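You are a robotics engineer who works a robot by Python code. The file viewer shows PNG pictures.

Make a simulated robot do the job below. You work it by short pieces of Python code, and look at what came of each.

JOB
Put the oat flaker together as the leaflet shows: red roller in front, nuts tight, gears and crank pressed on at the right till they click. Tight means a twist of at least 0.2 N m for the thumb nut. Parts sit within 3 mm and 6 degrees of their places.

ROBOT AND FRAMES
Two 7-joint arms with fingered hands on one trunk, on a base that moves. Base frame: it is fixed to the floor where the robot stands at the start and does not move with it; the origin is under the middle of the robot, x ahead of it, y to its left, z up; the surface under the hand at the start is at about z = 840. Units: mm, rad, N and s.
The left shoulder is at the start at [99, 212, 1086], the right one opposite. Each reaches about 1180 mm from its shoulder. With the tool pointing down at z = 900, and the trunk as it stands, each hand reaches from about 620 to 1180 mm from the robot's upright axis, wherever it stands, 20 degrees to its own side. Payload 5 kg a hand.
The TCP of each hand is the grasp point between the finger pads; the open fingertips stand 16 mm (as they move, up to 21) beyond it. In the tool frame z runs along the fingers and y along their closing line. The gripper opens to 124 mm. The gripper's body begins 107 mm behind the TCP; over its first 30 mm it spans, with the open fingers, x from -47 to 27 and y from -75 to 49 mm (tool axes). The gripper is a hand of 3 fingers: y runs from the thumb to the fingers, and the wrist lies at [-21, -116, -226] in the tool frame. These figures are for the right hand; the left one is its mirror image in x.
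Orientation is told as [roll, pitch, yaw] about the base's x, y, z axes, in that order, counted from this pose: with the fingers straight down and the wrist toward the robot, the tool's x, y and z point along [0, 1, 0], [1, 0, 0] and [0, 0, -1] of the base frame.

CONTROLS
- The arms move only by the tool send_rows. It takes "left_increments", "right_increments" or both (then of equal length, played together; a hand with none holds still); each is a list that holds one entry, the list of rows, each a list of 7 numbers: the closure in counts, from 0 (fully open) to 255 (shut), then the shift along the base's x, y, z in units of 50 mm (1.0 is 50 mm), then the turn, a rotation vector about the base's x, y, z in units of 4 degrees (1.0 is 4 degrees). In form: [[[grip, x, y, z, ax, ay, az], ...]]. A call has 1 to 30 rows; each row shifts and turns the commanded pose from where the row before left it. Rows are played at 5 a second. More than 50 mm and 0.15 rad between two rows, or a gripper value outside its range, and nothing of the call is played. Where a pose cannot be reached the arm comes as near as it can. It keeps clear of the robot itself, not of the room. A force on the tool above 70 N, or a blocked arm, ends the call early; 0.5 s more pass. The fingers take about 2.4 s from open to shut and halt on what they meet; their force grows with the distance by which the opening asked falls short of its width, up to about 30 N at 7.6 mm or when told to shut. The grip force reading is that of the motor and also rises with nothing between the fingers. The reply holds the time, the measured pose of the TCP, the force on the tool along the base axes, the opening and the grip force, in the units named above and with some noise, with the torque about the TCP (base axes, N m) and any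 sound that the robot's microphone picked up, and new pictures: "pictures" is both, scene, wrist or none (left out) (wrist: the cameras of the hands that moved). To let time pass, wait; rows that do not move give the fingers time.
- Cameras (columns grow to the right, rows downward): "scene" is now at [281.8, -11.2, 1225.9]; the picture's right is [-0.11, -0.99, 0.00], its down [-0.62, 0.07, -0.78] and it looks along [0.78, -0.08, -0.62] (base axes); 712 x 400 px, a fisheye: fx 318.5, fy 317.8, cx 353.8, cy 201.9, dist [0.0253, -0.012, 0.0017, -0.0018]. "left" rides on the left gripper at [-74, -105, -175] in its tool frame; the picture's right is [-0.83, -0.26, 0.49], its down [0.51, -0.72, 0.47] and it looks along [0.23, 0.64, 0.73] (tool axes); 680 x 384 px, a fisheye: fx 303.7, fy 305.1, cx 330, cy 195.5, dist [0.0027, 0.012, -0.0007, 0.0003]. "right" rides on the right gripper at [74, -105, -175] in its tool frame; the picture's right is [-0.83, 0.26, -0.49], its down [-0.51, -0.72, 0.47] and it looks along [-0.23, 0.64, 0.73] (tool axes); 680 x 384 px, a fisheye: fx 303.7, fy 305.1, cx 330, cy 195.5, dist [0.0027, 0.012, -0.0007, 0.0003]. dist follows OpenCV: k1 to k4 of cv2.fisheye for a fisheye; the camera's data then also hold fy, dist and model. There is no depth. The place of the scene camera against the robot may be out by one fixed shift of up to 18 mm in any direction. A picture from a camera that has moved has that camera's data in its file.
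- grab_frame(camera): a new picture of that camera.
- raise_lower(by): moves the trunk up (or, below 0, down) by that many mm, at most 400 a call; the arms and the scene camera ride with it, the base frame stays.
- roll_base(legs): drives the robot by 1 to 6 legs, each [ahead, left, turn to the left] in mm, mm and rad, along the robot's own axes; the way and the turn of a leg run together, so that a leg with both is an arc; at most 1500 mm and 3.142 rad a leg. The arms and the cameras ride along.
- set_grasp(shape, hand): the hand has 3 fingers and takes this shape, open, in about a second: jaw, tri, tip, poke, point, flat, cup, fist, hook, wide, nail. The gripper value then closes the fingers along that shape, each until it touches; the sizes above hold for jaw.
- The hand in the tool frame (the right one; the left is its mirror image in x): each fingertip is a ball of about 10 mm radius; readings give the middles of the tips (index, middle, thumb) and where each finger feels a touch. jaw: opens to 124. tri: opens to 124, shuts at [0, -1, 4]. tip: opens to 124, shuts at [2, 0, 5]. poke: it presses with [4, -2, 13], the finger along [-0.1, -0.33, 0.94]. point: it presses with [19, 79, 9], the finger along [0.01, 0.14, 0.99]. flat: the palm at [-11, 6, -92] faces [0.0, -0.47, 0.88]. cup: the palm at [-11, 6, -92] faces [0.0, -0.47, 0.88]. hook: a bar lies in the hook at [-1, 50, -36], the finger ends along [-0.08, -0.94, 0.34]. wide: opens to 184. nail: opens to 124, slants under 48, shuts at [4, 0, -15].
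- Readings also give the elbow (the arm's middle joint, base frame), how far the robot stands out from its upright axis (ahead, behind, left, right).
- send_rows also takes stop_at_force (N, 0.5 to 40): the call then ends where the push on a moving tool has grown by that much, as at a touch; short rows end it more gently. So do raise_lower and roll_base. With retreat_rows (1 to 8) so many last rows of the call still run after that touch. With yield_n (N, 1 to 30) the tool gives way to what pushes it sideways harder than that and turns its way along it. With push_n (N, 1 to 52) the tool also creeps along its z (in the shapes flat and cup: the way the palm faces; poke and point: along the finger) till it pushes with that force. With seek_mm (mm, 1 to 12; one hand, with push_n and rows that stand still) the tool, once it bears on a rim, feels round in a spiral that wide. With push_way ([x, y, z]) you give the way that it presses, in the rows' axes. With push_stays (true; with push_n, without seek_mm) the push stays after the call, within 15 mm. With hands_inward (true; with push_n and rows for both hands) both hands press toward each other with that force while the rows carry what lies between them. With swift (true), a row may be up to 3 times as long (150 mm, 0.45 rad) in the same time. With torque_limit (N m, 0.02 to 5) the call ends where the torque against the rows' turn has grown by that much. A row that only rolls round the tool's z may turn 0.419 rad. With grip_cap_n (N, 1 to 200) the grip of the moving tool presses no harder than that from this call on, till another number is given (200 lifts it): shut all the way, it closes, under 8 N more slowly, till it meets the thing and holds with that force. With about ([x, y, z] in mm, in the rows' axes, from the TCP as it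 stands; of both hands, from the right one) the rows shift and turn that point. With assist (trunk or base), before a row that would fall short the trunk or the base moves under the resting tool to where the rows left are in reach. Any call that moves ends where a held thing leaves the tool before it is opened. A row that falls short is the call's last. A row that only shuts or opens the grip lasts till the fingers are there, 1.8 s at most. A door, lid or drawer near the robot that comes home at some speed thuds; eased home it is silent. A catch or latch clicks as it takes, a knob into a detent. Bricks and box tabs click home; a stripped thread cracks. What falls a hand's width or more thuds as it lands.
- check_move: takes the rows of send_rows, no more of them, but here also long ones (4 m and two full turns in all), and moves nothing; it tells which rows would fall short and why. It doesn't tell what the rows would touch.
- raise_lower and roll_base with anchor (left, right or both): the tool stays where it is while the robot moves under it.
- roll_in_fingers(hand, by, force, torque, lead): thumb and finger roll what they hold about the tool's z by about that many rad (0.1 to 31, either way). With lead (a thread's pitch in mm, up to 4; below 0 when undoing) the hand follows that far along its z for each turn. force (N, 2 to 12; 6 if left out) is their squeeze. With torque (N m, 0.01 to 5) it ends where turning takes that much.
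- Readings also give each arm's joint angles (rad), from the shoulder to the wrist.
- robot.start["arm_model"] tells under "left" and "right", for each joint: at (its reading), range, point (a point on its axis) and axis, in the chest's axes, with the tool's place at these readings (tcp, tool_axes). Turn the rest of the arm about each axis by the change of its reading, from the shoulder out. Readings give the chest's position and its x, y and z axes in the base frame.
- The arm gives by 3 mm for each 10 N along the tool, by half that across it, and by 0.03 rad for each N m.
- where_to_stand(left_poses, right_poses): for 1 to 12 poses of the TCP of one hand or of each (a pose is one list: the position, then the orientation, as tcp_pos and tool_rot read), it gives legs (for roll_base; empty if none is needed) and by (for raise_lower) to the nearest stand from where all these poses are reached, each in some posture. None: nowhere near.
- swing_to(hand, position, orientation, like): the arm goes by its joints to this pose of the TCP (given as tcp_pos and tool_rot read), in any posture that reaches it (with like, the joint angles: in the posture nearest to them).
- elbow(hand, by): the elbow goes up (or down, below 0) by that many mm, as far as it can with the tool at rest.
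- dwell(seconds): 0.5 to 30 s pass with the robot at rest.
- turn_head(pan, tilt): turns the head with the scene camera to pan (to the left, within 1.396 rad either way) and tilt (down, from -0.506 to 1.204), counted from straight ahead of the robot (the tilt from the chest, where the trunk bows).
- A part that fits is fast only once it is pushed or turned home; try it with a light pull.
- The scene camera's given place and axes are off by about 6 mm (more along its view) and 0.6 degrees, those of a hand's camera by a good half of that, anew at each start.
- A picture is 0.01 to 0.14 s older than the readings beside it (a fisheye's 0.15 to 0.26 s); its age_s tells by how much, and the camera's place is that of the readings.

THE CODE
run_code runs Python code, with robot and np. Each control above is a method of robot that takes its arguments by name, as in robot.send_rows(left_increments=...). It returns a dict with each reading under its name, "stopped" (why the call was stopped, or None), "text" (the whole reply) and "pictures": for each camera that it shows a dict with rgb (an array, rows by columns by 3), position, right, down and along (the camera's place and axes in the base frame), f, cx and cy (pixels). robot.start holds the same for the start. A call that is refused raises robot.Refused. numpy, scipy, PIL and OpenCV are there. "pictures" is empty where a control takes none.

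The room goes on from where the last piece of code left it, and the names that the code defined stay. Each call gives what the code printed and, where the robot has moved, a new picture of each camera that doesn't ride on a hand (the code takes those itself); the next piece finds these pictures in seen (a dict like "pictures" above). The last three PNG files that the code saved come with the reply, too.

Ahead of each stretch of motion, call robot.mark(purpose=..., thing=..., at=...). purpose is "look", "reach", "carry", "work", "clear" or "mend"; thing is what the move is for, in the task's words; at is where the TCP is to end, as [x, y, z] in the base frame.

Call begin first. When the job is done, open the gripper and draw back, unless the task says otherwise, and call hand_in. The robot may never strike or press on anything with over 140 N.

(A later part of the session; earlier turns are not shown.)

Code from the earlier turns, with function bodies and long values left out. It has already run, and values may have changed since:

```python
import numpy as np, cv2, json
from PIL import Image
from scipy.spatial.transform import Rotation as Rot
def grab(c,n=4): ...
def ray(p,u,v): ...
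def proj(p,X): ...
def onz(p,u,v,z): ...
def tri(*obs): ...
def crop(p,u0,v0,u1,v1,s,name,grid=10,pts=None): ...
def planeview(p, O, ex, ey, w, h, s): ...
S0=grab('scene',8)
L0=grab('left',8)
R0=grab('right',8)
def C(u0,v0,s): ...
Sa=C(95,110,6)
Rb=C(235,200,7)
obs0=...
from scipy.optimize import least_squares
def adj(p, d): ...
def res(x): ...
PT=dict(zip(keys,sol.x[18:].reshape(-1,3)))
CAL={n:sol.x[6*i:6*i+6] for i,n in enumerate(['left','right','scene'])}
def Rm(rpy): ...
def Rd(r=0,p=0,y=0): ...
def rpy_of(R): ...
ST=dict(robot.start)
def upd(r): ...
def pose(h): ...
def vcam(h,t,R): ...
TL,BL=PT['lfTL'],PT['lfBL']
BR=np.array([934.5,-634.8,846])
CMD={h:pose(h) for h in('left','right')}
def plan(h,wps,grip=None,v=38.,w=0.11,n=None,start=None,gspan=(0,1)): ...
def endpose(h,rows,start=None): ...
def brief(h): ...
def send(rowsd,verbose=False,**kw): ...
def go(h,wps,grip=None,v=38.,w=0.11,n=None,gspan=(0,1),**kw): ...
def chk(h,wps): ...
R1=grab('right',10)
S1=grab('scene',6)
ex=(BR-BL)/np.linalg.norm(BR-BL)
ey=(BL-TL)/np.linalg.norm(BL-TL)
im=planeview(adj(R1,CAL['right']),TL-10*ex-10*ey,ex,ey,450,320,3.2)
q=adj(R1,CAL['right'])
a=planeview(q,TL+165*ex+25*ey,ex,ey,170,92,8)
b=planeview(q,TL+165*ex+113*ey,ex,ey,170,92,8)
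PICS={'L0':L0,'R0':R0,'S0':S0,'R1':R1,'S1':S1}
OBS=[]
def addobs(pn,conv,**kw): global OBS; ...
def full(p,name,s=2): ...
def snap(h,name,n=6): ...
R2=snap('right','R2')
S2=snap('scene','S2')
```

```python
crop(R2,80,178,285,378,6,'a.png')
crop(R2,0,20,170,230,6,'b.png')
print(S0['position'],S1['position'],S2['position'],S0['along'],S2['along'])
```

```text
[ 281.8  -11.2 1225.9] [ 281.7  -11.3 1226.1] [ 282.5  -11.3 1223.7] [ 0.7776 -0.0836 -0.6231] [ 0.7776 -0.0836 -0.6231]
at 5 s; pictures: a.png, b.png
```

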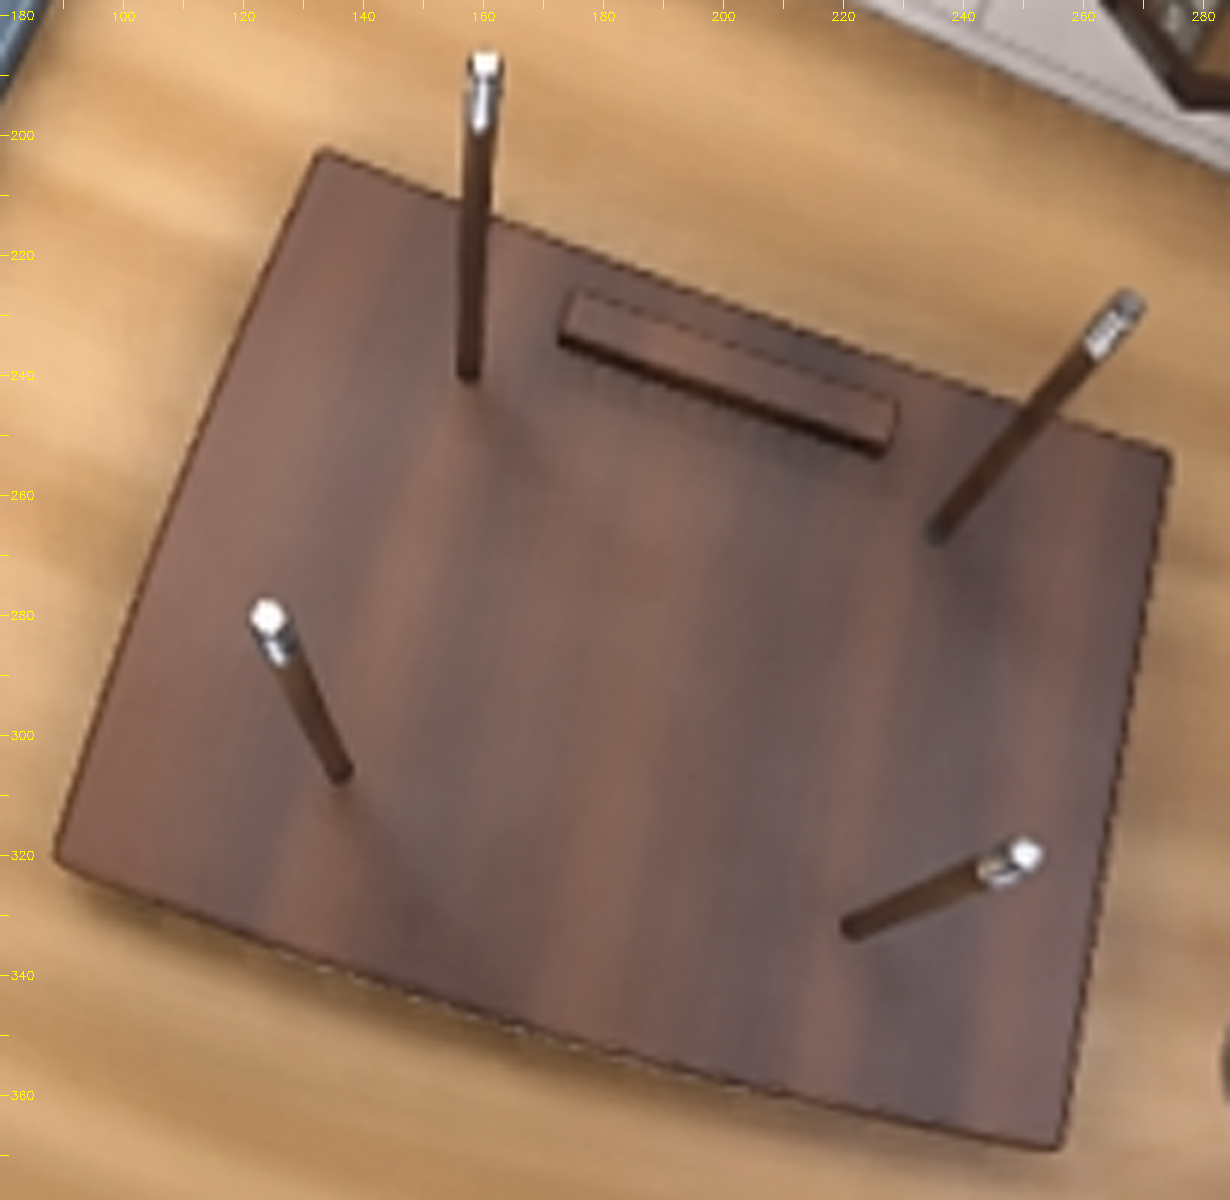

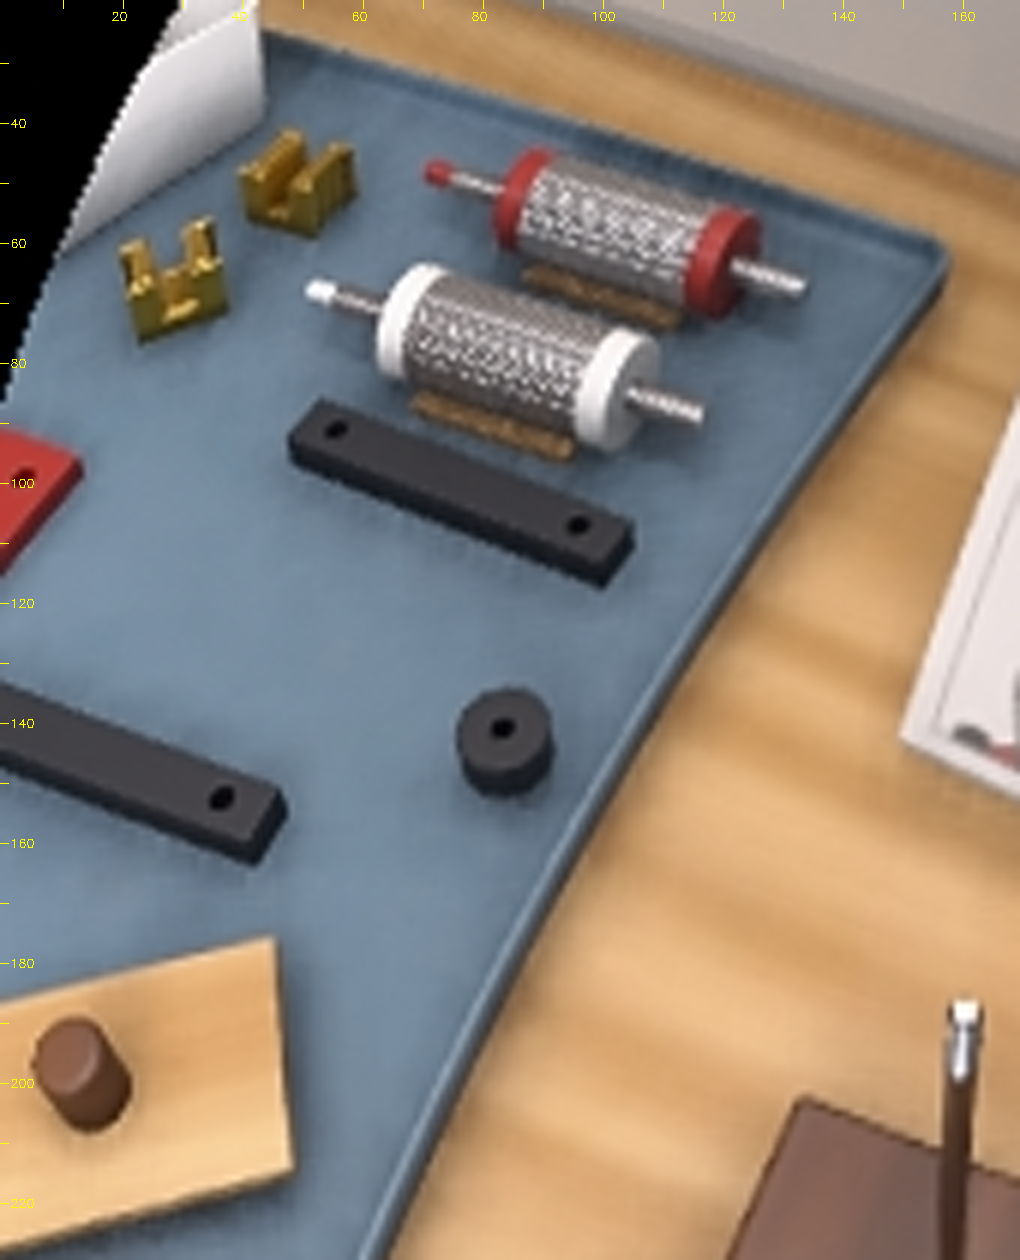

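```python
addobs('R2',C(80,178,6),topFL=(485,63),topFR=(1128,302),topNL=(268,615),topNR=(1025,853),rodFL=(468,374),rodFR=(937,534),rodNL=(341,774),rodNR=(852,928),
  baseFL=(321,148),baseFR=(1171,455),baseNL=(54,860),baseNR=(1060,1150),stFL=(574,288),stFR=(899,400))
addobs('R2',C(0,20,6),plFR=(24,477),b2L=(336,429),b2R=(578,524),b1R=(221,798),nutR=(503,728),lid1=(275,936),lid2=(294,1169),lidk=(71,1052),lfBL=(901,739))
addobs('S2',C(395,20,5),topNR=(864,590),topNL=(660,602),rodNR=(758,877),rodNL=(554,920),rodFL=(428,781),baseFL=(274,757),baseNL=(493,1019),baseNR=(889,915),baseFR=(657,702),lfTL=(39,50),lfTR=(718,114),lfBR=(774,625),lfBL=(100,664))
addobs('R0',Rb,topFL=(769,127))
LEV=[['plFR','plFL','plNR','plNL'],['b1L','b1R','b2L','b2R'],['nutR','nutM','nutLN','nutLF'],['w1R','w1L','w2R','w2L'],['lid1','lid2','lid3','lid4'],['baseFL','baseNL','baseNR','baseFR','rodFL','rodNL','rodFR','rodNR'],['topFL','topFR','topNL','topNR'],['stFL','stFR']]
VERT=[('rod'+k,'top'+k) for k in('FL','FR','NL','NR')]
addobs('S0',Sa,w2L=(299,137))
from scipy.sparse import lil_matrix
PADJ={}
def BA(show=(),thr=0.8):
    pn=sorted({o[0] for o in OBS});ks=sorted({o[1] for o in OBS})
    cn=['left','right','scene']
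    for k in ks:
        if k not in PT:
            ob=[(adj(PICS[o[0]],CAL[PICS[o[0]]['name']]),o[2],o[3]) for o in OBS if o[1]==k]
            PT[k]=tri(*ob)[0] if len(ob)>1 else onz(*ob[0],900)
    by={p:[o for o in OBS if o[0]==p] for p in pn}
    idx={p:np.array([ks.index(o[1]) for o in by[p]]) for p in pn};uv={p:np.array([o[2:4] for o in by[p]]) for p in pn}
    sc=np.array([1,1,1,.003,.003,.003]);np_=len(pn);Xi=np.array([PT[k] for k in ks])
    def unpack(x): return x[:18].reshape(3,6)*sc,x[18:18+6*np_].reshape(-1,6)*sc,x[18+6*np_:].reshape(-1,3)
    def res(x):
        c,d,X=unpack(x);r=[]
        for i,p in enumerate(pn):
            q=adj(PICS[p],c[cn.index(PICS[p]['name'])]+d[i]);r.append(((proj(q,X[idx[p]])-uv[p])/0.3).ravel())
        r.append((c/np.array([[2]*3+[.004]*3]*2+[[10]*3+[.007]*3])).ravel())
        r.append((d/np.array([.25]*3+[.0006]*3)).ravel())
        for lv in LEV:
            z=np.array([X[ks.index(k),2] for k in lv if k in ks])
            if len(z)>1:r.append((z-z.mean())/0.2)
        for a,b in VERT:
            if a in ks and b in ks:r.append((X[ks.index(a),:2]-X[ks.index(b),:2])/0.2)
        r.append(((X-Xi)/500).ravel())
        return np.concatenate(r)
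    x0=np.r_[(np.array([CAL[c] for c in cn])/sc).ravel(),np.zeros(6*np_),Xi.ravel()]
    s=least_squares(res,x0,loss='soft_l1',max_nfev=30)
    c,d,X=unpack(s.x)
    for i,n in enumerate(cn):CAL[n]=c[i];print(n,c[i][:3].round(1),c[i][3:].round(4))
    for i,p in enumerate(pn):PADJ[p]=d[i]
    for k,x in zip(ks,X):PT[k]=x
    for o in OBS:
        e=proj(cam(o[0]),PT[o[1]])-o[2:4]
        if np.abs(e).max()>thr:print('res',o[0],o[1],e.round(1))
    print('cost',round(s.cost,1),len(OBS))
    for k in ks:
        if any(k.startswith(a) for a in show):print(k,PT[k].round(1))
def cam(p):
    if isinstance(p,str): return adj(PICS[p],CAL[PICS[p]['name']]+PADJ.get(p,0))
    return adj(p,CAL[p['name']])
BA(show=('',))
for a,b in [('topFL','topNL'),('topFR','topNR'),('topFL','topFR'),('topNL','topNR'),('w1L','w1R'),('w2L','w2R'),('plFL','plFR'),('plFL','plNL'),('b1L','b1R'),('b2L','b2R')]:
    d=PT[a]-PT[b];print(a,b,np.linalg.norm(d).round(1),np.degrees(np.arctan2(d[1],d[0])).round(2))
```

```text
left [-0.5  2.8  0.9] [ 0.001  -0.0007 -0.0001]
right [ 1.   1.4 -5.7] [0.0037 0.0019 0.0014]
scene [-2.4  6.5  1.9] [-0.0059 -0.0024  0.0052]
res L0 baseFL [ 0.3 -1.2]
res R0 baseNR [-0.5  0.8]
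res L0 lfBL [-1.1 -0.1]
res R2 stFR [0.2 1.2]
res R2 lfBL [ 0.9 -0.1]
res S2 topNR [ 0.4 -0.9]
res S2 rodFL [-0.5  1.2]
res S0 w2L [ -2.4 -14.4]
cost 135.6 124
b1L [762.4  13.8 860.1]
b1R [781.4 -76.3 860.1]
b2L [891.5  -9.2 860.1]
b2R [905.4 -99.9 860.1]
baseFL [ 793.2 -261.   866.5]
baseFR [ 824.8 -475.5  866.6]
baseNL [ 627.6 -285.2  866.5]
baseNR [ 659.8 -499.   866.6]
crhub [843.4 340.4 861.7]
crknob [788.5 322.2 894. ]
lfBL [ 907.9 -219.   845.3]
lfBR [ 934.4 -640.   845.3]
lfTL [1058.4 -210.  1107.7]
lfTR [1094.4 -638.1 1103.3]
lid1 [ 760.1 -117.3  859.7]
lid2 [ 716.8 -160.8  859.7]
lid3 [646.4 -91.2 859.6]
lid4 [689.6 -47.3 859.6]
lidk [ 704.  -103.8  878.7]
nutLF [888.5 419.7 864. ]
nutLN [810.6 403.6 864. ]
nutM [694.7 210.4 863.9]
nutR [ 838.  -131.9  864. ]
plFL [804.2 180.5 856.4]
plFR [825.6  70.3 856.4]
plNL [714.  162.9 856.3]
plNR [735.1  53.  856.4]
rodFL [ 764.3 -318.8  866.7]
rodFR [ 779.7 -429.3  866.6]
rodNL [ 673.  -332.4  866.8]
rodNR [ 689.  -442.6  866.7]
stFL [ 795.7 -329.3  861.2]
stFR [ 807.2 -410.6  861.2]
topFL [ 764.4 -318.7 1002.3]
topFR [ 779.7 -429.3 1002.3]
topNL [ 673.  -332.4 1002.4]
topNR [ 688.9 -442.7 1002.2]
w1L [616.7 136.9 946.4]
w1R [639.9  47.6 946.4]
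w2L [1047.3  491.2  946.3]
w2R [956.4 334.1 946.4]
topFL topNL 92.4 8.5
topFR topNR 91.7 8.41
topFL topFR 111.6 97.87
topNL topNR 111.4 98.23
w1L w1R 92.3 104.52
w2L w2R 181.5 59.95
plFL plFR 112.2 100.98
plFL plNL 91.9 11.03
b1L b1R 92.1 101.93
b2L b2R 91.7 98.75
at 5 s; pictures: none, as the robot has not moved
```

```python
def BA(show=(),thr=0.8,sp=.25,sr=.0006):
    pn=sorted({o[0] for o in OBS});ks=sorted({o[1] for o in OBS})
    cn=['left','right','scene']
    for k in ks:
        if k not in PT:
            ob=[(cam(o[0]),o[2],o[3]) for o in OBS if o[1]==k]
            zz=[PT[j][2] for lv in LEV if k in lv for j in lv if j in PT]
            PT[k]=tri(*ob)[0] if len(ob)>1 else onz(*ob[0],zz[0] if zz else 900)
    by={p:[o for o in OBS if o[0]==p] for p in pn}
    idx={p:np.array([ks.index(o[1]) for o in by[p]]) for p in pn};uv={p:np.array([o[2:4] for o in by[p]]) for p in pn}
    sc=np.array([1,1,1,.003,.003,.003]);np_=len(pn);Xi=np.array([PT[k] for k in ks]);n0=18+6*np_
    x=np.r_[(np.array([CAL[c] for c in cn])/sc).ravel(),np.zeros(6*np_),Xi.ravel()];N=len(x)
    pri=np.r_[(np.array([[2.5,2.5,5]+[.004]*3]*2+[[10]*3+[.007]*3])/sc).ravel(),np.tile(np.array([sp]*3+[sr]*3)/sc,np_)]
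    for it in range(12):
        H=np.zeros((N,N));g=np.zeros(N);cost=0
        def add(ix,J,r):
            H[np.ix_(ix,ix)]+=J.T@J;g[ix]+=J.T@r
        X=x[n0:].reshape(-1,3)
        for i,p in enumerate(pn):
            ci=cn.index(PICS[p]['name']);d=x[6*ci:6*ci+6]+x[18+6*i:24+6*i]
            q=adj(PICS[p],d*sc);Xp=X[idx[p]];u=proj(q,Xp)
            Jc=np.stack([(proj(adj(PICS[p],(d+1e-3*e)*sc),Xp)-u)/1e-3 for e in np.eye(6)],-1)
            Jx=np.stack([(proj(q,Xp+1e-3*e)-u)/1e-3 for e in np.eye(3)],-1)
            for j,k in enumerate(idx[p]):
                r=(u[j]-uv[p][j])/0.25;w=1/np.sqrt(1+(r@r)/4);cost+=(r@r)*w*w
                add(np.r_[6*ci:6*ci+6,18+6*i:24+6*i,n0+3*k:n0+3*k+3],np.hstack([Jc[j],Jc[j],Jx[j]])/0.25*w,r*w)
        H[np.arange(n0),np.arange(n0)]+=1/pri**2;g[:n0]+=x[:n0]/pri**2
        for lv in LEV:
            ix=np.array([n0+3*ks.index(k)+2 for k in lv if k in ks])
            if len(ix)>1:J=(np.eye(len(ix))-1/len(ix))/0.15;add(ix,J,J@x[ix])
        for a,b in VERT:
            if a in ks and b in ks:
                for j in(0,1):
                    ix=np.array([n0+3*ks.index(a)+j,n0+3*ks.index(b)+j]);J=np.array([[1,-1]])/0.15;add(ix,J,J@x[ix])
        for a,b,L in DIST:
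            if a in ks and b in ks:
                ix=np.r_[n0+3*ks.index(a)+np.arange(3),n0+3*ks.index(b)+np.arange(3)];dd=x[ix[:3]]-x[ix[3:]];l=np.linalg.norm(dd)
                add(ix,np.r_[dd,-dd][None]/l/0.15,np.array([(l-L)/0.15]))
        for k,z,s_ in ZFIX:
            if k in ks: ix=np.array([n0+3*ks.index(k)+2]);add(ix,np.array([[1/s_]]),(x[ix]-z)/s_)
        H[np.arange(n0,N),np.arange(n0,N)]+=1e-5
        x=x-np.linalg.solve(H,g)
    sd=np.sqrt(np.diag(np.linalg.inv(H)))
    for i,n in enumerate(cn):CAL[n]=x[6*i:6*i+6]*sc;print(n,CAL[n][:3].round(1),CAL[n][3:].round(4),'sd',sd[6*i:6*i+3].round(1))
    for i,p in enumerate(pn):PADJ[p]=x[18+6*i:24+6*i]*sc
    for k,X in zip(ks,x[n0:].reshape(-1,3)):PT[k]=X
    for o in OBS:
        e=proj(cam(o[0]),PT[o[1]])-o[2:4]
        if np.abs(e).max()>thr:print('res',o[0],o[1],e.round(1))
    print('cost',round(cost,1),len(OBS))
    for i,k in enumerate(ks):
        if any(k.startswith(a) for a in show):print(k,PT[k].round(1),sd[n0+3*i:n0+3*i+3].round(1))
DIST=[];ZFIX=[]
del PT['w2L']
OBS=[o for o in OBS if not(o[0]=='L0' and o[1] in('baseFL','lfBL'))]
BA(show=('w','top','st','rod','base'),thr=0.6)
def seg(a,b): d=PT[a]-PT[b];print(a,b,np.linalg.norm(d).round(1),np.degrees(np.arctan2(d[1],d[0])).round(2),((PT[a]+PT[b])/2).round(1))
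for a,b in [('topFL','topNL'),('topFR','topNR'),('topFL','topFR'),('topNL','topNR'),('w1L','w1R'),('w2L','w2R'),('plFL','plFR'),('plFL','plNL'),('b1L','b1R'),('b2L','b2R')]:seg(a,b)
print({p:PADJ[p][:3].round(2) for p in PADJ})
```

```text
left [-0.8  1.1 -0.5] [-0.0013 -0.0021  0.0013] sd [2.  1.5 1.6]
right [ 2.2  0.5 -6.5] [0.0022 0.0022 0.0014] sd [1.  1.7 1.4]
scene [-3.1  4.3  0.4] [-0.0083 -0.0008  0.0052] sd [1.8 1.7 1.4]
res R0 lid2 [0.3 0.6]
res R0 baseNR [-0.5  1. ]
res S0 lfBL [-0.2 -0.9]
res R2 lfBL [ 0.9 -0.3]
res S2 topNR [ 0.3 -0.8]
res S2 topNL [-0.7  0.3]
res S2 rodNR [-0.7  0.6]
res S2 rodNL [-0.4  1. ]
res S2 rodFL [-0.7  1.3]
cost 99.0 122
baseFL [ 793.  -261.7  867.5] [1.4 1.7 2. ]
baseFR [ 824.5 -476.3  867.5] [1.3 1.7 2. ]
baseNL [ 627.6 -285.8  867.5] [1.2 1.6 2. ]
baseNR [ 659.3 -499.9  867.5] [1.2 1.7 2. ]
rodFL [ 764.1 -319.3  867.6] [1.2 1.6 2. ]
rodFR [ 779.5 -430.   867.6] [1.2 1.6 2. ]
rodNL [ 673.  -333.   867.6] [1.2 1.6 2. ]
rodNR [ 688.8 -443.3  867.6] [1.2 1.6 2. ]
stFL [ 791.1 -331.8  875.5] [1.6 1.7 3.6]
stFR [ 802.5 -410.2  875.5] [1.7 1.7 3.6]
topFL [ 764.2 -319.3 1003.8] [1.2 1.6 1.8]
topFR [ 779.4 -430.  1003.8] [1.2 1.6 1.8]
topNL [ 673.  -333.  1003.8] [1.2 1.6 1.8]
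topNR [ 688.8 -443.4 1003.8] [1.1 1.6 1.8]
w1L [616.6 136.8 948.2] [1.5 1.8 1.9]
w1R [639.7  47.5 948.2] [1.4 1.7 1.9]
w2L [937.4 425.7 948.2] [3.1 2.9 1.9]
w2R [954.9 333.9 948.2] [2.5 2.3 1.9]
topFL topNL 92.2 8.55 [ 718.6 -326.1 1003.8]
topFR topNR 91.6 8.4 [ 734.1 -436.7 1003.8]
topFL topFR 111.7 97.84 [ 771.8 -374.6 1003.8]
topNL topNR 111.5 98.16 [ 680.9 -388.2 1003.8]
w1L w1R 92.2 104.5 [628.2  92.2 948.2]
w2L w2R 93.4 100.8 [946.1 379.8 948.2]
plFL plFR 112.4 100.94 [815.4 125.5 856.8]
plFL plNL 92.1 11.05 [759.6 171.8 856.8]
b1L b1R 92.2 101.89 [772.4 -31.4 860.4]
b2L b2R 91.8 98.72 [899.1 -54.8 860.4]
{'L0': array([-0.01,  0.01, -0.  ]), 'R0': array([ 0.07,  0.12, -0.06]), 'R1': array([0.02, 0.17, 0.05]), 'R2': array([-0.07, -0.28, -0.01]), 'S0': array([ 0.02, -0.  ,  0.01]), 'S2': array([-0.02,  0.  , -0.01])}
at 5 s; pictures: none, as the robot has not moved
```

```python
DIST=[('topFL','topNL',92),('topFR','topNR',92),('topFL','topFR',112),('topNL','topNR',112),('w1L','w1R',92),('w2L','w2R',92),('plFL','plFR',112),('plNL','plNR',112),('plFL','plNL',92),('plFR','plNR',92),('b1L','b1R',92),('b2L','b2R',92)]
chk('right',[([628,92,1000],Rd(0,0,14.5)),([628,92,913],None),([628,92,1070],None),([734,-437,1075],Rd(0,0,98.4)),([734,-437,928],None)])
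chk('left',[([946,380,1000],Rd(0,0,10.8)),([946,380,913],None),([946,380,1070],None),([719,-326,1075],Rd(0,0,-81.5)),([719,-326,928],None)])
```

```text
right hand would fall short: row 4, 5 (row 4: joint 7 at its end (1 is at the shoulder); short by 290.0 mm and 0.785 rad; another posture of the arm reaches the last pose; with assist the robot looks for a place from which the rows are in reach)
right fingertips at the last pose, as now bent (base frame): [[715.0, -367.0, 923.0], [740.0, -362.0, 922.0], [745.0, -507.0, 925.0]]
every row is in reach
left fingertips at the last pose, as now bent (base frame): [[722.0, -399.0, 924.0], [746.0, -395.0, 923.0], [710.0, -256.0, 926.0]]
at 5 s; pictures: scene
```

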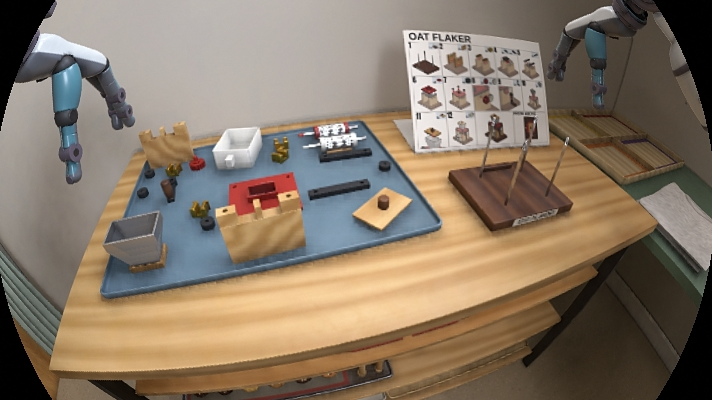

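```python
AM=robot.start['arm_model']
def rotv(a,t):
    K=np.array([[0,-a[2],a[1]],[a[2],0,-a[0]],[-a[1],a[0],0]]);return np.eye(3)+np.sin(t)*K+(1-np.cos(t))*K@K
def orth(M):U,_,Vt=np.linalg.svd(M);return U@Vt
for h in AM:
    m=AM[h];m['A']=np.array(m['axis'])/np.linalg.norm(m['axis'],axis=1)[:,None];m['P']=np.array(m['point']);m['T']=orth(np.array(m['tool_axes']).T);m['rg']=np.array(m['range'])
def chest(): return np.array(ST['chest position'],float),orth(np.array(ST['chest axes']).T)
def fk(h,q,ch=None):
    m=AM[h];cp,cR=ch or chest();R=cR.copy();t=cp.copy();ax=[];pt=[]
    for i in range(7):
        ax.append(R@m['A'][i]);pt.append(R@m['P'][i]+t)
        Q=rotv(m['A'][i],q[i]-m['at'][i]);t=t+R@(m['P'][i]-Q@m['P'][i]);R=R@Q
    return R@np.array(m['tcp'])+t,R@m['T'],np.array(ax),np.array(pt)
def ik(h,p,R,q0,ch=None,it=60,center=0.0):
    q=np.array(q0,float);rg=AM[h]['rg']
    for _ in range(it):
        t,Q,ax,pt=fk(h,q,ch);e=np.r_[(p-t)/300,Rot.from_matrix(R@Q.T).as_rotvec()]
        J=np.vstack([np.cross(ax,t-pt).T/300,ax.T])
        mid=rg.mean(1);hw=(rg[:,1]-rg[:,0])/2;u=(q-mid)/hw;gr=-center*u**7
        W=np.ones(7)
        for k in range(3):
            Jw=J*W;Ji=Jw.T@np.linalg.inv(Jw@Jw.T+1e-4*np.eye(6));dq=Ji@e+(np.diag(W)-Ji@Jw)@gr
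            bad=((q+dq>rg[:,1])&(q>rg[:,1]-1e-6))|((q+dq<rg[:,0])&(q<rg[:,0]+1e-6))
            if not bad.any():break
            W[bad]=0
        dq*=min(1,0.3/max(np.abs(dq).max(),1e-9));q=np.clip(q+dq,rg[:,0],rg[:,1])
        if np.abs(dq).max()<1e-4:break
    t,Q,ax,pt=fk(h,q,ch)
    return q,np.linalg.norm(p-t),Rot.from_matrix(R@Q.T).magnitude(),pt[3]
def qn(h):return np.array(ST[h+'_joint angles'])
for h in('left','right'):
    t,Q,_,pt=fk(h,qn(h));print(t.round(1),ST[h+'_tcp_pos'],rpy_of(Q).round(3),pt[3].round(),ST[h+'_elbow'],qn(h))
def flip(q):
    q=np.array(q);w=lambda a:(a+np.pi)%(2*np.pi)-np.pi
    q[4]=w(q[4]+np.pi);q[5]=-q[5];q[6]=w(q[6]+np.pi);return q
def sweep(h,q0,p,ys,r=0,pi=0):
    q=q0
    for y in ys:
        q,e,a,el=ik(h,np.array(p,float),Rd(r,pi,y),q,center=.3);print('  ',y,q.round(2),round(e,1),round(a,2),el.round())
for nm,q0 in(('now',qn('right')),('flip',flip(qn('right')))):
    for p in([734,-437,1075],[628,92,913]):
        print(nm,p);sweep('right',q0,p,[0,30,60,90,120,150,180]);sweep('right',q0,p,[-30,-60,-90,-120])
```

```text
[ 628.3  294.3 1068.9] [626.5, 296.3, 1069.4] [0.    0.001 0.   ] [376. 586. 971.] [375.3, 586.2, 972.2] [ 1.705  0.929 -0.367  2.218  1.162 -2.014  0.81 ]
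[ 735.2 -469.1 1083. ] [734.5, -468.7, 1083.2] [-0.001 -0.002 -0.069] [ 292. -651. 1060.] [294.3, -649.8, 1058.5] [ 1.941  1.208 -0.735  1.81  -1.894  1.618 -2.618]
now [734, -437, 1075]
   0 [ 2.27  1.27 -1.18  1.85 -1.77  1.46 -2.59] 0.0 0.0 [ 273. -660. 1110.]
   30 [ 1.26  1.48 -0.25  1.76 -1.43  1.31 -3.  ] 142.6 0.41 [ 158. -688. 1062.]
   60 [ 1.29  1.08 -0.11  1.64 -1.33  1.74 -3.  ] 137.3 0.86 [ 267. -633.  925.]
   90 [ 1.7   0.8  -0.15  1.79 -1.3   2.01 -3.  ] 184.5 0.72 [ 413. -551.  952.]
   120 [ 1.54  0.51  0.19  1.76 -0.99  2.01 -3.  ] 239.9 1.0 [ 449. -451.  856.]
   150 [ 0.93 -0.05  0.39  1.08 -0.16  2.01 -2.73] 380.6 2.32 [ 272. -201.  636.]
   180 [ 2.71 -0.26  1.99  1.17  0.53  1.97 -0.89] 0.0 0.0 [ 519. -121. 1299.]
   -30 [ 2.43  1.21 -1.36  1.9  -1.97  1.68 -2.03] 0.0 0.0 [ 296. -647. 1136.]
   -60 [ 2.64  1.09 -1.65  1.85 -1.96  1.91 -1.52] 0.0 0.0 [ 329. -622. 1187.]
   -90 [ 2.88  0.93 -2.03  1.71 -1.71  2.01 -1.01] 0.0 0.0 [ 353. -578. 1266.]
   -120 [ 2.97  0.76 -2.3   1.51 -1.37  2.01 -0.58] 12.1 0.02 [ 381. -522. 1319.]
now [628, 92, 913]
   0 [ 2.45  0.4  -1.69  2.15 -2.02  1.55 -1.37] 0.0 0.0 [ 541. -368. 1192.]
   30 [ 2.3   0.54 -1.54  2.16 -2.05  1.31 -1.97] 0.0 0.0 [ 527. -427. 1126.]
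   60 [ 2.3   0.6  -1.55  2.08 -1.77  1.01 -2.63] 0.0 0.0 [ 512. -455. 1124.]
   90 [ 2.21  1.04 -1.51  2.1  -1.55  0.91 -3.  ] 209.2 0.63 [ 372. -608. 1087.]
   120 [ 2.97  0.1  -2.57  1.71 -2.86 -0.88 -1.9 ] 13.3 0.05 [ 466. -242. 1392.]
   150 [ 2.97 -0.01 -2.57  1.61 -2.86 -1.17 -2.25] 31.1 0.11 [ 466. -187. 1393.]
   180 [ 2.97 -0.14 -2.57  1.51 -2.86 -1.4  -2.58] 71.3 0.25 [ 461. -126. 1388.]
   -30 [ 2.6   0.24 -1.82  2.04 -1.79  1.69 -0.87] 0.0 0.0 [ 540. -295. 1257.]
   -60 [ 2.67  0.12 -1.91  1.88 -1.47  1.77 -0.46] 0.0 0.0 [ 533. -235. 1289.]
   -90 [ 2.68  0.05 -1.97  1.7  -1.17  1.82 -0.1 ] 0.0 0.0 [ 532. -201. 1291.]
   -120 [ 2.64  0.04 -1.98  1.56 -0.92  1.85  0.29] 0.0 0.0 [ 541. -200. 1272.]
flip [734, -437, 1075]
   0 [ 2.17  1.25 -1.06  1.85  1.34 -1.5   0.55] 0.0 0.0 [ 279. -657. 1096.]
   30 [ 2.14  1.25 -1.01  1.71  1.65 -1.42 -0.05] 0.0 0.0 [ 282. -657. 1091.]
   60 [ 2.18  1.18 -1.06  1.52  1.94 -1.54 -0.62] 0.0 0.0 [ 313. -642. 1096.]
   90 [ 2.33  1.08 -1.28  1.33  2.16 -1.75 -1.13] 0.0 0.0 [ 353. -618. 1126.]
   120 [ 2.51  0.96 -1.59  1.17  2.32 -1.98 -1.64] 0.0 0.0 [ 389. -584. 1175.]
   150 [ 2.91  0.72 -2.45  1.11  2.61 -2.01 -2.39] 0.0 0.0 [ 403. -510. 1307.]
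   180 [ 2.97  0.62 -2.57  1.2   2.44 -2.01 -2.91] 13.3 0.04 [ 409. -477. 1338.]
   -30 [ 2.39  1.2  -1.32  1.9   1.16 -1.7   1.1 ] 0.0 0.0 [ 299. -647. 1130.]
   -60 [ 2.62  1.1  -1.63  1.85  1.17 -1.92  1.62] 0.0 0.0 [ 330. -622. 1183.]
   -90 [ 2.88  0.93 -2.03  1.71  1.43 -2.01  2.13] 0.0 0.0 [ 353. -577. 1266.]
   -120 [ 2.97  0.76 -2.3   1.51  1.77 -2.01  2.56] 12.1 0.02 [ 381. -522. 1319.]
flip [628, 92, 913]
   0 [ 2.41  0.41 -1.65  2.15  1.1  -1.58  1.75] 0.0 0.0 [ 544. -370. 1175.]
   30 [ 2.22  0.53 -1.45  2.16  1.07 -1.38  1.14] 0.0 0.0 [ 530. -425. 1093.]
   60 [ 2.09  0.58 -1.31  2.08  1.3  -1.2   0.46] 0.0 0.0 [ 517. -446. 1044.]
   90 [ 2.02  0.54 -1.23  1.93  1.65 -1.22 -0.22] 0.0 0.0 [ 522. -431. 1018.]
   120 [ 2.04  0.45 -1.24  1.75  1.93 -1.4  -0.81] 0.0 0.0 [ 540. -392. 1021.]
   150 [ 2.15  0.36 -1.38  1.6   2.16 -1.6  -1.32] 0.0 0.0 [ 560. -346. 1065.]
   180 [ 2.3   0.25 -1.59  1.5   2.29 -1.77 -1.82] 0.0 0.0 [ 570. -294. 1130.]
   -30 [ 2.57  0.25 -1.8   2.04  1.34 -1.72  2.27] 0.0 0.0 [ 543. -297. 1247.]
   -60 [ 2.68  0.11 -1.91  1.88  1.67 -1.76  2.68] 0.0 0.0 [ 532. -234. 1292.]
   -90 [ 2.78 -0.   -2.08  1.7   2.06 -1.71  2.99] 0.0 0.0 [ 510. -179. 1331.]
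   -120 [ 2.97 -0.24 -2.47  1.51  2.66 -1.57  3.  ] 11.0 0.05 [ 451.  -77. 1381.]
at 5 s; pictures: none, as the robot has not moved
```

```python
def simswing(h,q1,n=11):
    q0=qn(h)
    for s in np.linspace(0,1,n):
        q=q0+(q1-q0)*s;t,Q,ax,pt=fk(h,q);print(round(s,1),t.round(),'z',Q[:,2].round(2),'wrist',pt[5].round(),'el',pt[3].round())
for p in([628,92,1010],[640,-50,1100]):
    q1,e,a,el=ik('right',np.array(p,float),Rd(0,0,14.5),flip(qn('right')),center=.3);print(p,q1.round(2),e,a);simswing('right',q1)
```

```text
[628, 92, 1010] [ 2.43  0.47 -1.45  2.11  1.23 -1.54  1.4 ] 0.0010228161156189187 5.500693031930908e-06
0.0 [ 735. -469. 1083.] z [ 0. -0. -1.] wrist [ 618. -482. 1308.] el [ 292. -651. 1060.]
0.1 [ 756. -290. 1126.] z [ 0.03  0.55 -0.83] wrist [ 633. -427. 1302.] el [ 326. -635. 1060.]
0.2 [ 734. -148. 1212.] z [-0.12  0.93 -0.35] wrist [ 643. -370. 1297.] el [ 358. -617. 1064.]
0.3 [ 709.  -66. 1313.] z [-0.19  0.95  0.26] wrist [ 647. -312. 1293.] el [ 388. -596. 1071.]
0.4 [ 714.  -31. 1389.] z [-0.    0.69  0.73] wrist [ 644. -254. 1290.] el [ 417. -573. 1082.]
0.5 [ 749.   -9. 1414.] z [0.42 0.38 0.82] wrist [ 635. -197. 1285.] el [ 443. -548. 1095.]
0.6 [ 790.   22. 1378.] z [0.84 0.21 0.5 ] wrist [ 621. -141. 1280.] el [ 467. -521. 1110.]
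0.7 [ 804.   63. 1294.] z [ 0.98  0.18 -0.06] wrist [ 601.  -89. 1273.] el [ 488. -492. 1127.]
0.8 [ 776.   99. 1188.] z [ 0.79  0.18 -0.59] wrist [ 577.  -41. 1263.] el [ 505. -462. 1146.]
0.9 [ 712.  112. 1087.] z [ 0.39  0.12 -0.91] wrist [ 551.    3. 1251.] el [ 519. -430. 1167.]
1.0 [ 628.   92. 1010.] z [-0.  0. -1.] wrist [ 521.   42. 1236.] el [ 530. -398. 1188.]
[640, -50, 1100] [ 2.47  0.75 -1.29  2.13  1.4  -1.59  1.12] 0.0012050428381391101 6.605444456316402e-06
0.0 [ 735. -469. 1083.] z [ 0. -0. -1.] wrist [ 618. -482. 1308.] el [ 292. -651. 1060.]
0.1 [ 749. -305. 1138.] z [ 0.05  0.55 -0.83] wrist [ 623. -442. 1311.] el [ 314. -642. 1064.]
0.2 [ 724. -180. 1237.] z [-0.08  0.93 -0.36] wrist [ 624. -401. 1315.] el [ 335. -631. 1071.]
0.3 [ 696. -119. 1351.] z [-0.17  0.95  0.26] wrist [ 623. -360. 1319.] el [ 355. -619. 1079.]
0.4 [ 699. -109. 1441.] z [-0.02  0.66  0.75] wrist [ 618. -320. 1323.] el [ 374. -607. 1090.]
0.5 [ 737. -119. 1477.] z [0.37 0.28 0.88] wrist [ 610. -279. 1327.] el [ 391. -593. 1103.]
0.6 [ 786. -117. 1450.] z [0.8  0.03 0.6 ] wrist [ 599. -240. 1329.] el [ 408. -579. 1117.]
0.7 [ 813.  -95. 1372.] z [ 1.   -0.03  0.05] wrist [ 586. -202. 1331.] el [ 423. -564. 1134.]
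0.8 [ 796.  -65. 1270.] z [ 0.86  0.01 -0.52] wrist [ 570. -166. 1331.] el [ 436. -548. 1151.]
0.9 [ 733.  -45. 1172.] z [ 0.46  0.04 -0.89] wrist [ 553. -132. 1329.] el [ 448. -532. 1170.]
1.0 [ 640.  -50. 1100.] z [-0.  0. -1.] wrist [ 533. -100. 1326.] el [ 457. -515. 1190.]
at 5 s; pictures: none, as the robot has not moved
```

```python
robot.mark(purpose='reach',thing='far side wall',at=[940,378,1010])
r=go('left',[([800,345,1060],Rd(0,0,6)),([940,378,1010],Rd(0,0,10.8))],grip=130)
L1=snap('left','L1');full(L1,'a.png');print(ST['left_fingertips'])
robot.mark(purpose='reach',thing='near side wall',at=[628,92,1010])
q1,e,a,el=ik('right',np.array([628,92,1010.]),Rd(0,0,14.5),flip(qn('right')),center=.3)
try:
    r=upd(robot.swing_to(hand='right',position=[628,92,1010],orientation=[0,0,float(np.radians(14.5))],like=q1.tolist()));print(r['text'])
    CMD['right']=(np.array([628,92,1010.]),Rd(0,0,14.5))
    R3=snap('right','R3');full(R3,'b.png')
except robot.Refused as e:print('refused',e)
```

```text
DEV left [ 0.7 -1.8 -1.8] 0.003
  >> ["left joints allow a turn about the tool's z of: [1.745, -2.094]"]
left: t=7.5 pos=[940.7, 376.2, 1008.2] rpy=[-0.1, 0.1, 10.9] F=[-0.2, -0.3, -0.5] T=[0.02, 0.01, 0.02] open=63.9 gf=0.1
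[[-8.0, 42.0, 6.2], [15.6, 39.2, 4.9], [0.3, -42.3, 4.6]]
t: 13.9
left_tcp_pos: [940.3, 375.9, 1008.5]
left_tool_rot: [-0.001, 0.0, 0.191]
left_force: [-0.7, 0.0, -0.2]
left_wrist_torque: [0.03, 0.0, 0.01]
left_opening: 60.4
left_finger_force: 0.1
left_shape: jaw
left_fingertips: [[-7.6, 40.8, 4.6], [15.6, 39.2, 4.9], [-0.1, -41.1, 3.7]]
left_joint angles: [1.962, 0.757, -0.826, 1.377, 0.874, -1.552, 0.56]
left_elbow: [461.7, 520.4, 1021.9]
right_tcp_pos: [627.3, 92.2, 1009.9]
right_tool_rot: [0.004, -0.003, 0.252]
right_force: [0.5, 0.5, -0.6]
right_wrist_torque: [0.0, -0.01, 0.03]
right_opening: 123.7
right_finger_force: 0.1
right_shape: jaw
right_fingertips: [[9.3, 71.6, 3.7], [-16.1, 71.9, 5.3], [0.2, -71.2, 1.6]]
right_joint angles: [2.384, 0.469, -1.412, 2.117, 1.201, -1.574, 1.386]
right_elbow: [530.3, -395.1, 1174.7]
trunk travel left (down, up): [-275.0, 288.0]
robot x, y, heading: [2.4, 0.5, -0.003]
stands out: [1021.0, 297.0, 615.0, 473.0]
chest position: [81.8, -0.6, 1099.6]
chest axes: [[0.8083, 0.0001, -0.5888], [0.0, 1.0, 0.0001], [0.5888, -0.0001, 0.8083]]
head pan, tilt: [-0.106, 0.672]
at 14 s; pictures: scene, a.png, b.png
```

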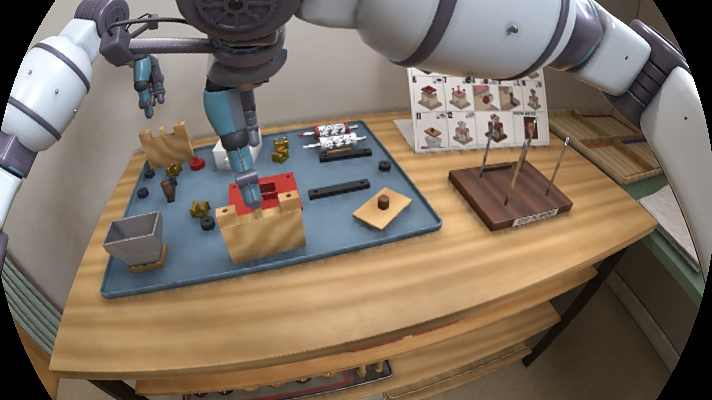

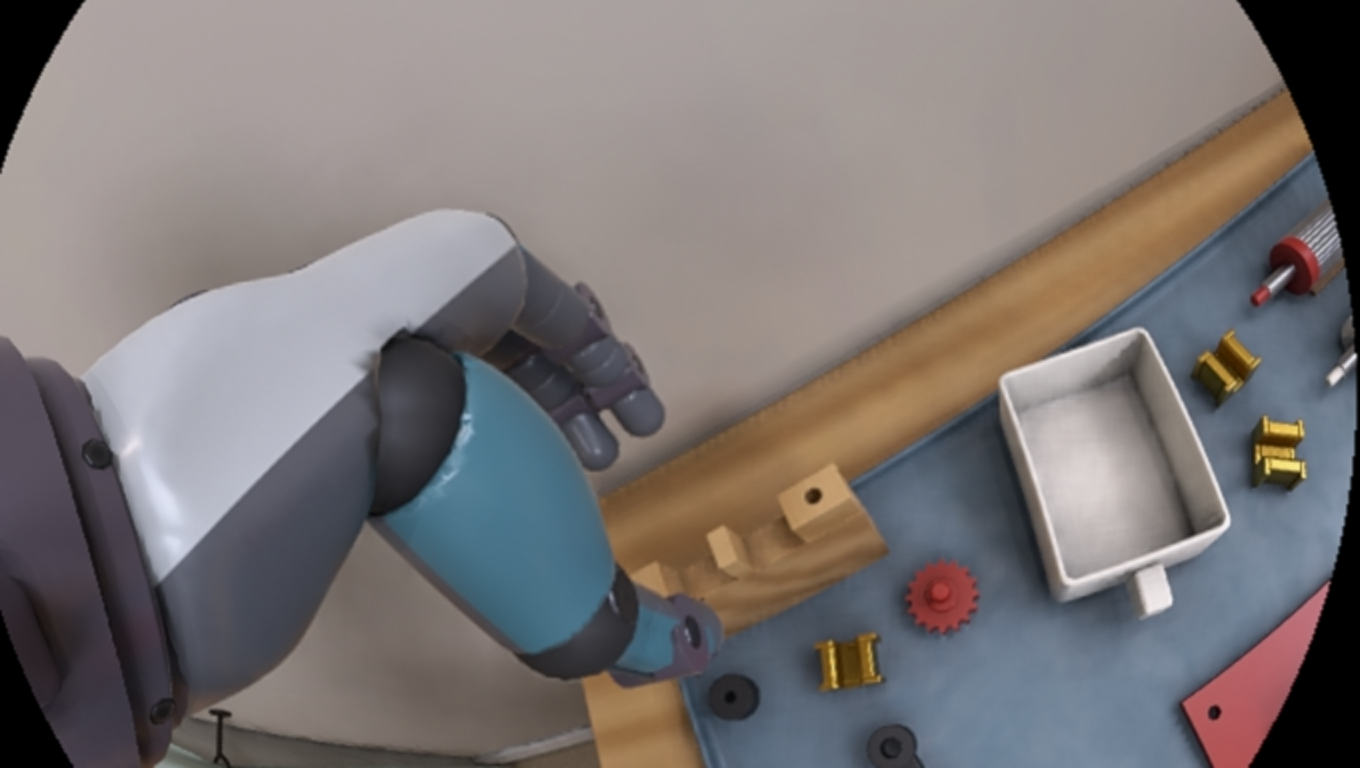

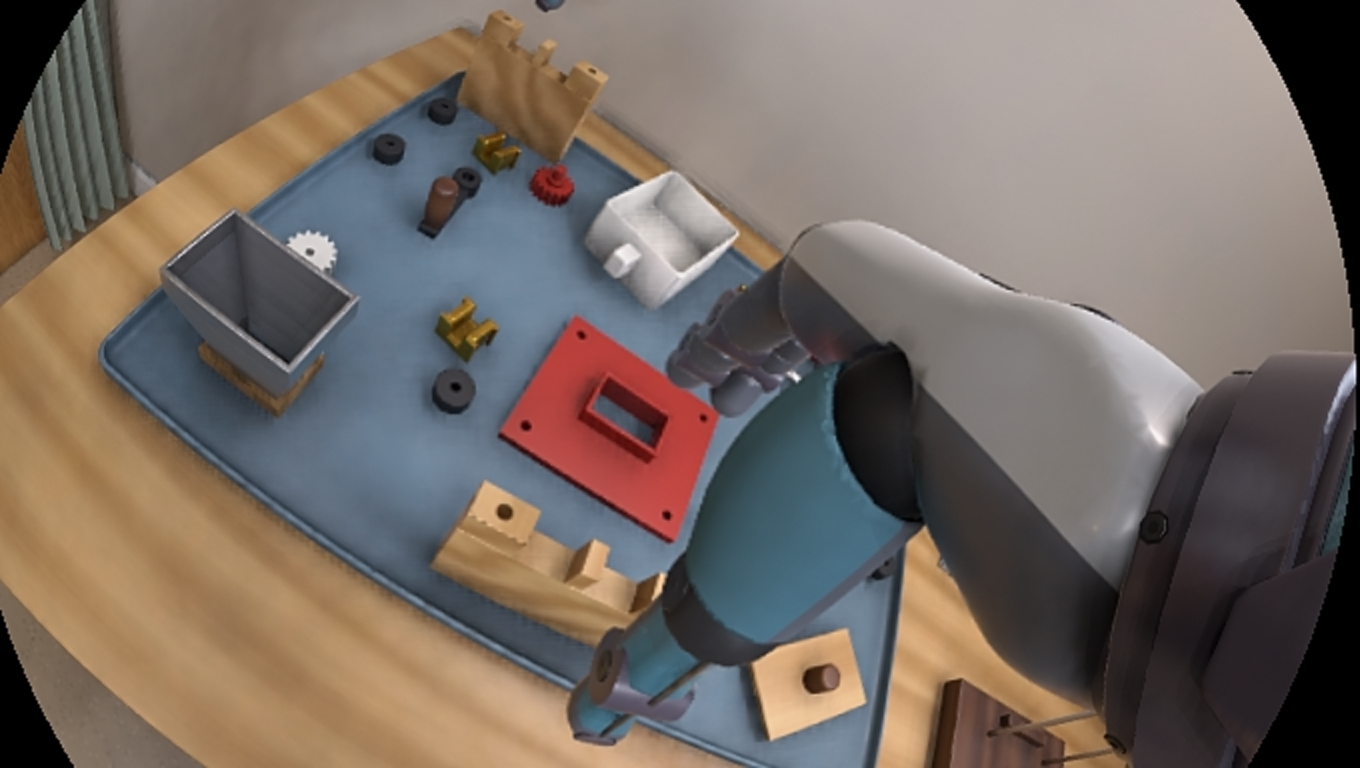

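```python
crop(L1,300,220,510,384,6,'a.png')
crop(L1,490,95,680,370,4,'b.png')
crop(R3,200,150,370,330,6,'c.png')
for n in('R0','R3'):
    p=PICS[n];st=p.get('st',robot.start);t=np.array(st['right_tcp_pos']);R=Rm(st['right_tool_rot']);print(R.T@(p['position']-t),(R.T@np.stack([p['right'],p['down'],p['along']],1)).T.round(4).tolist())
```

```text
[  75.56168715 -104.77433746 -174.25633316] [[-0.8311, 0.2603, -0.4914], [-0.5052, -0.7227, 0.4716], [-0.2324, 0.6402, 0.7321]]
[  73.79032987 -104.05074793 -176.31919655] [[-0.8305, 0.2609, -0.4921], [-0.5061, -0.7226, 0.4708], [-0.2328, 0.6401, 0.7321]]
at 14 s; pictures: a.png, b.png, c.png
```

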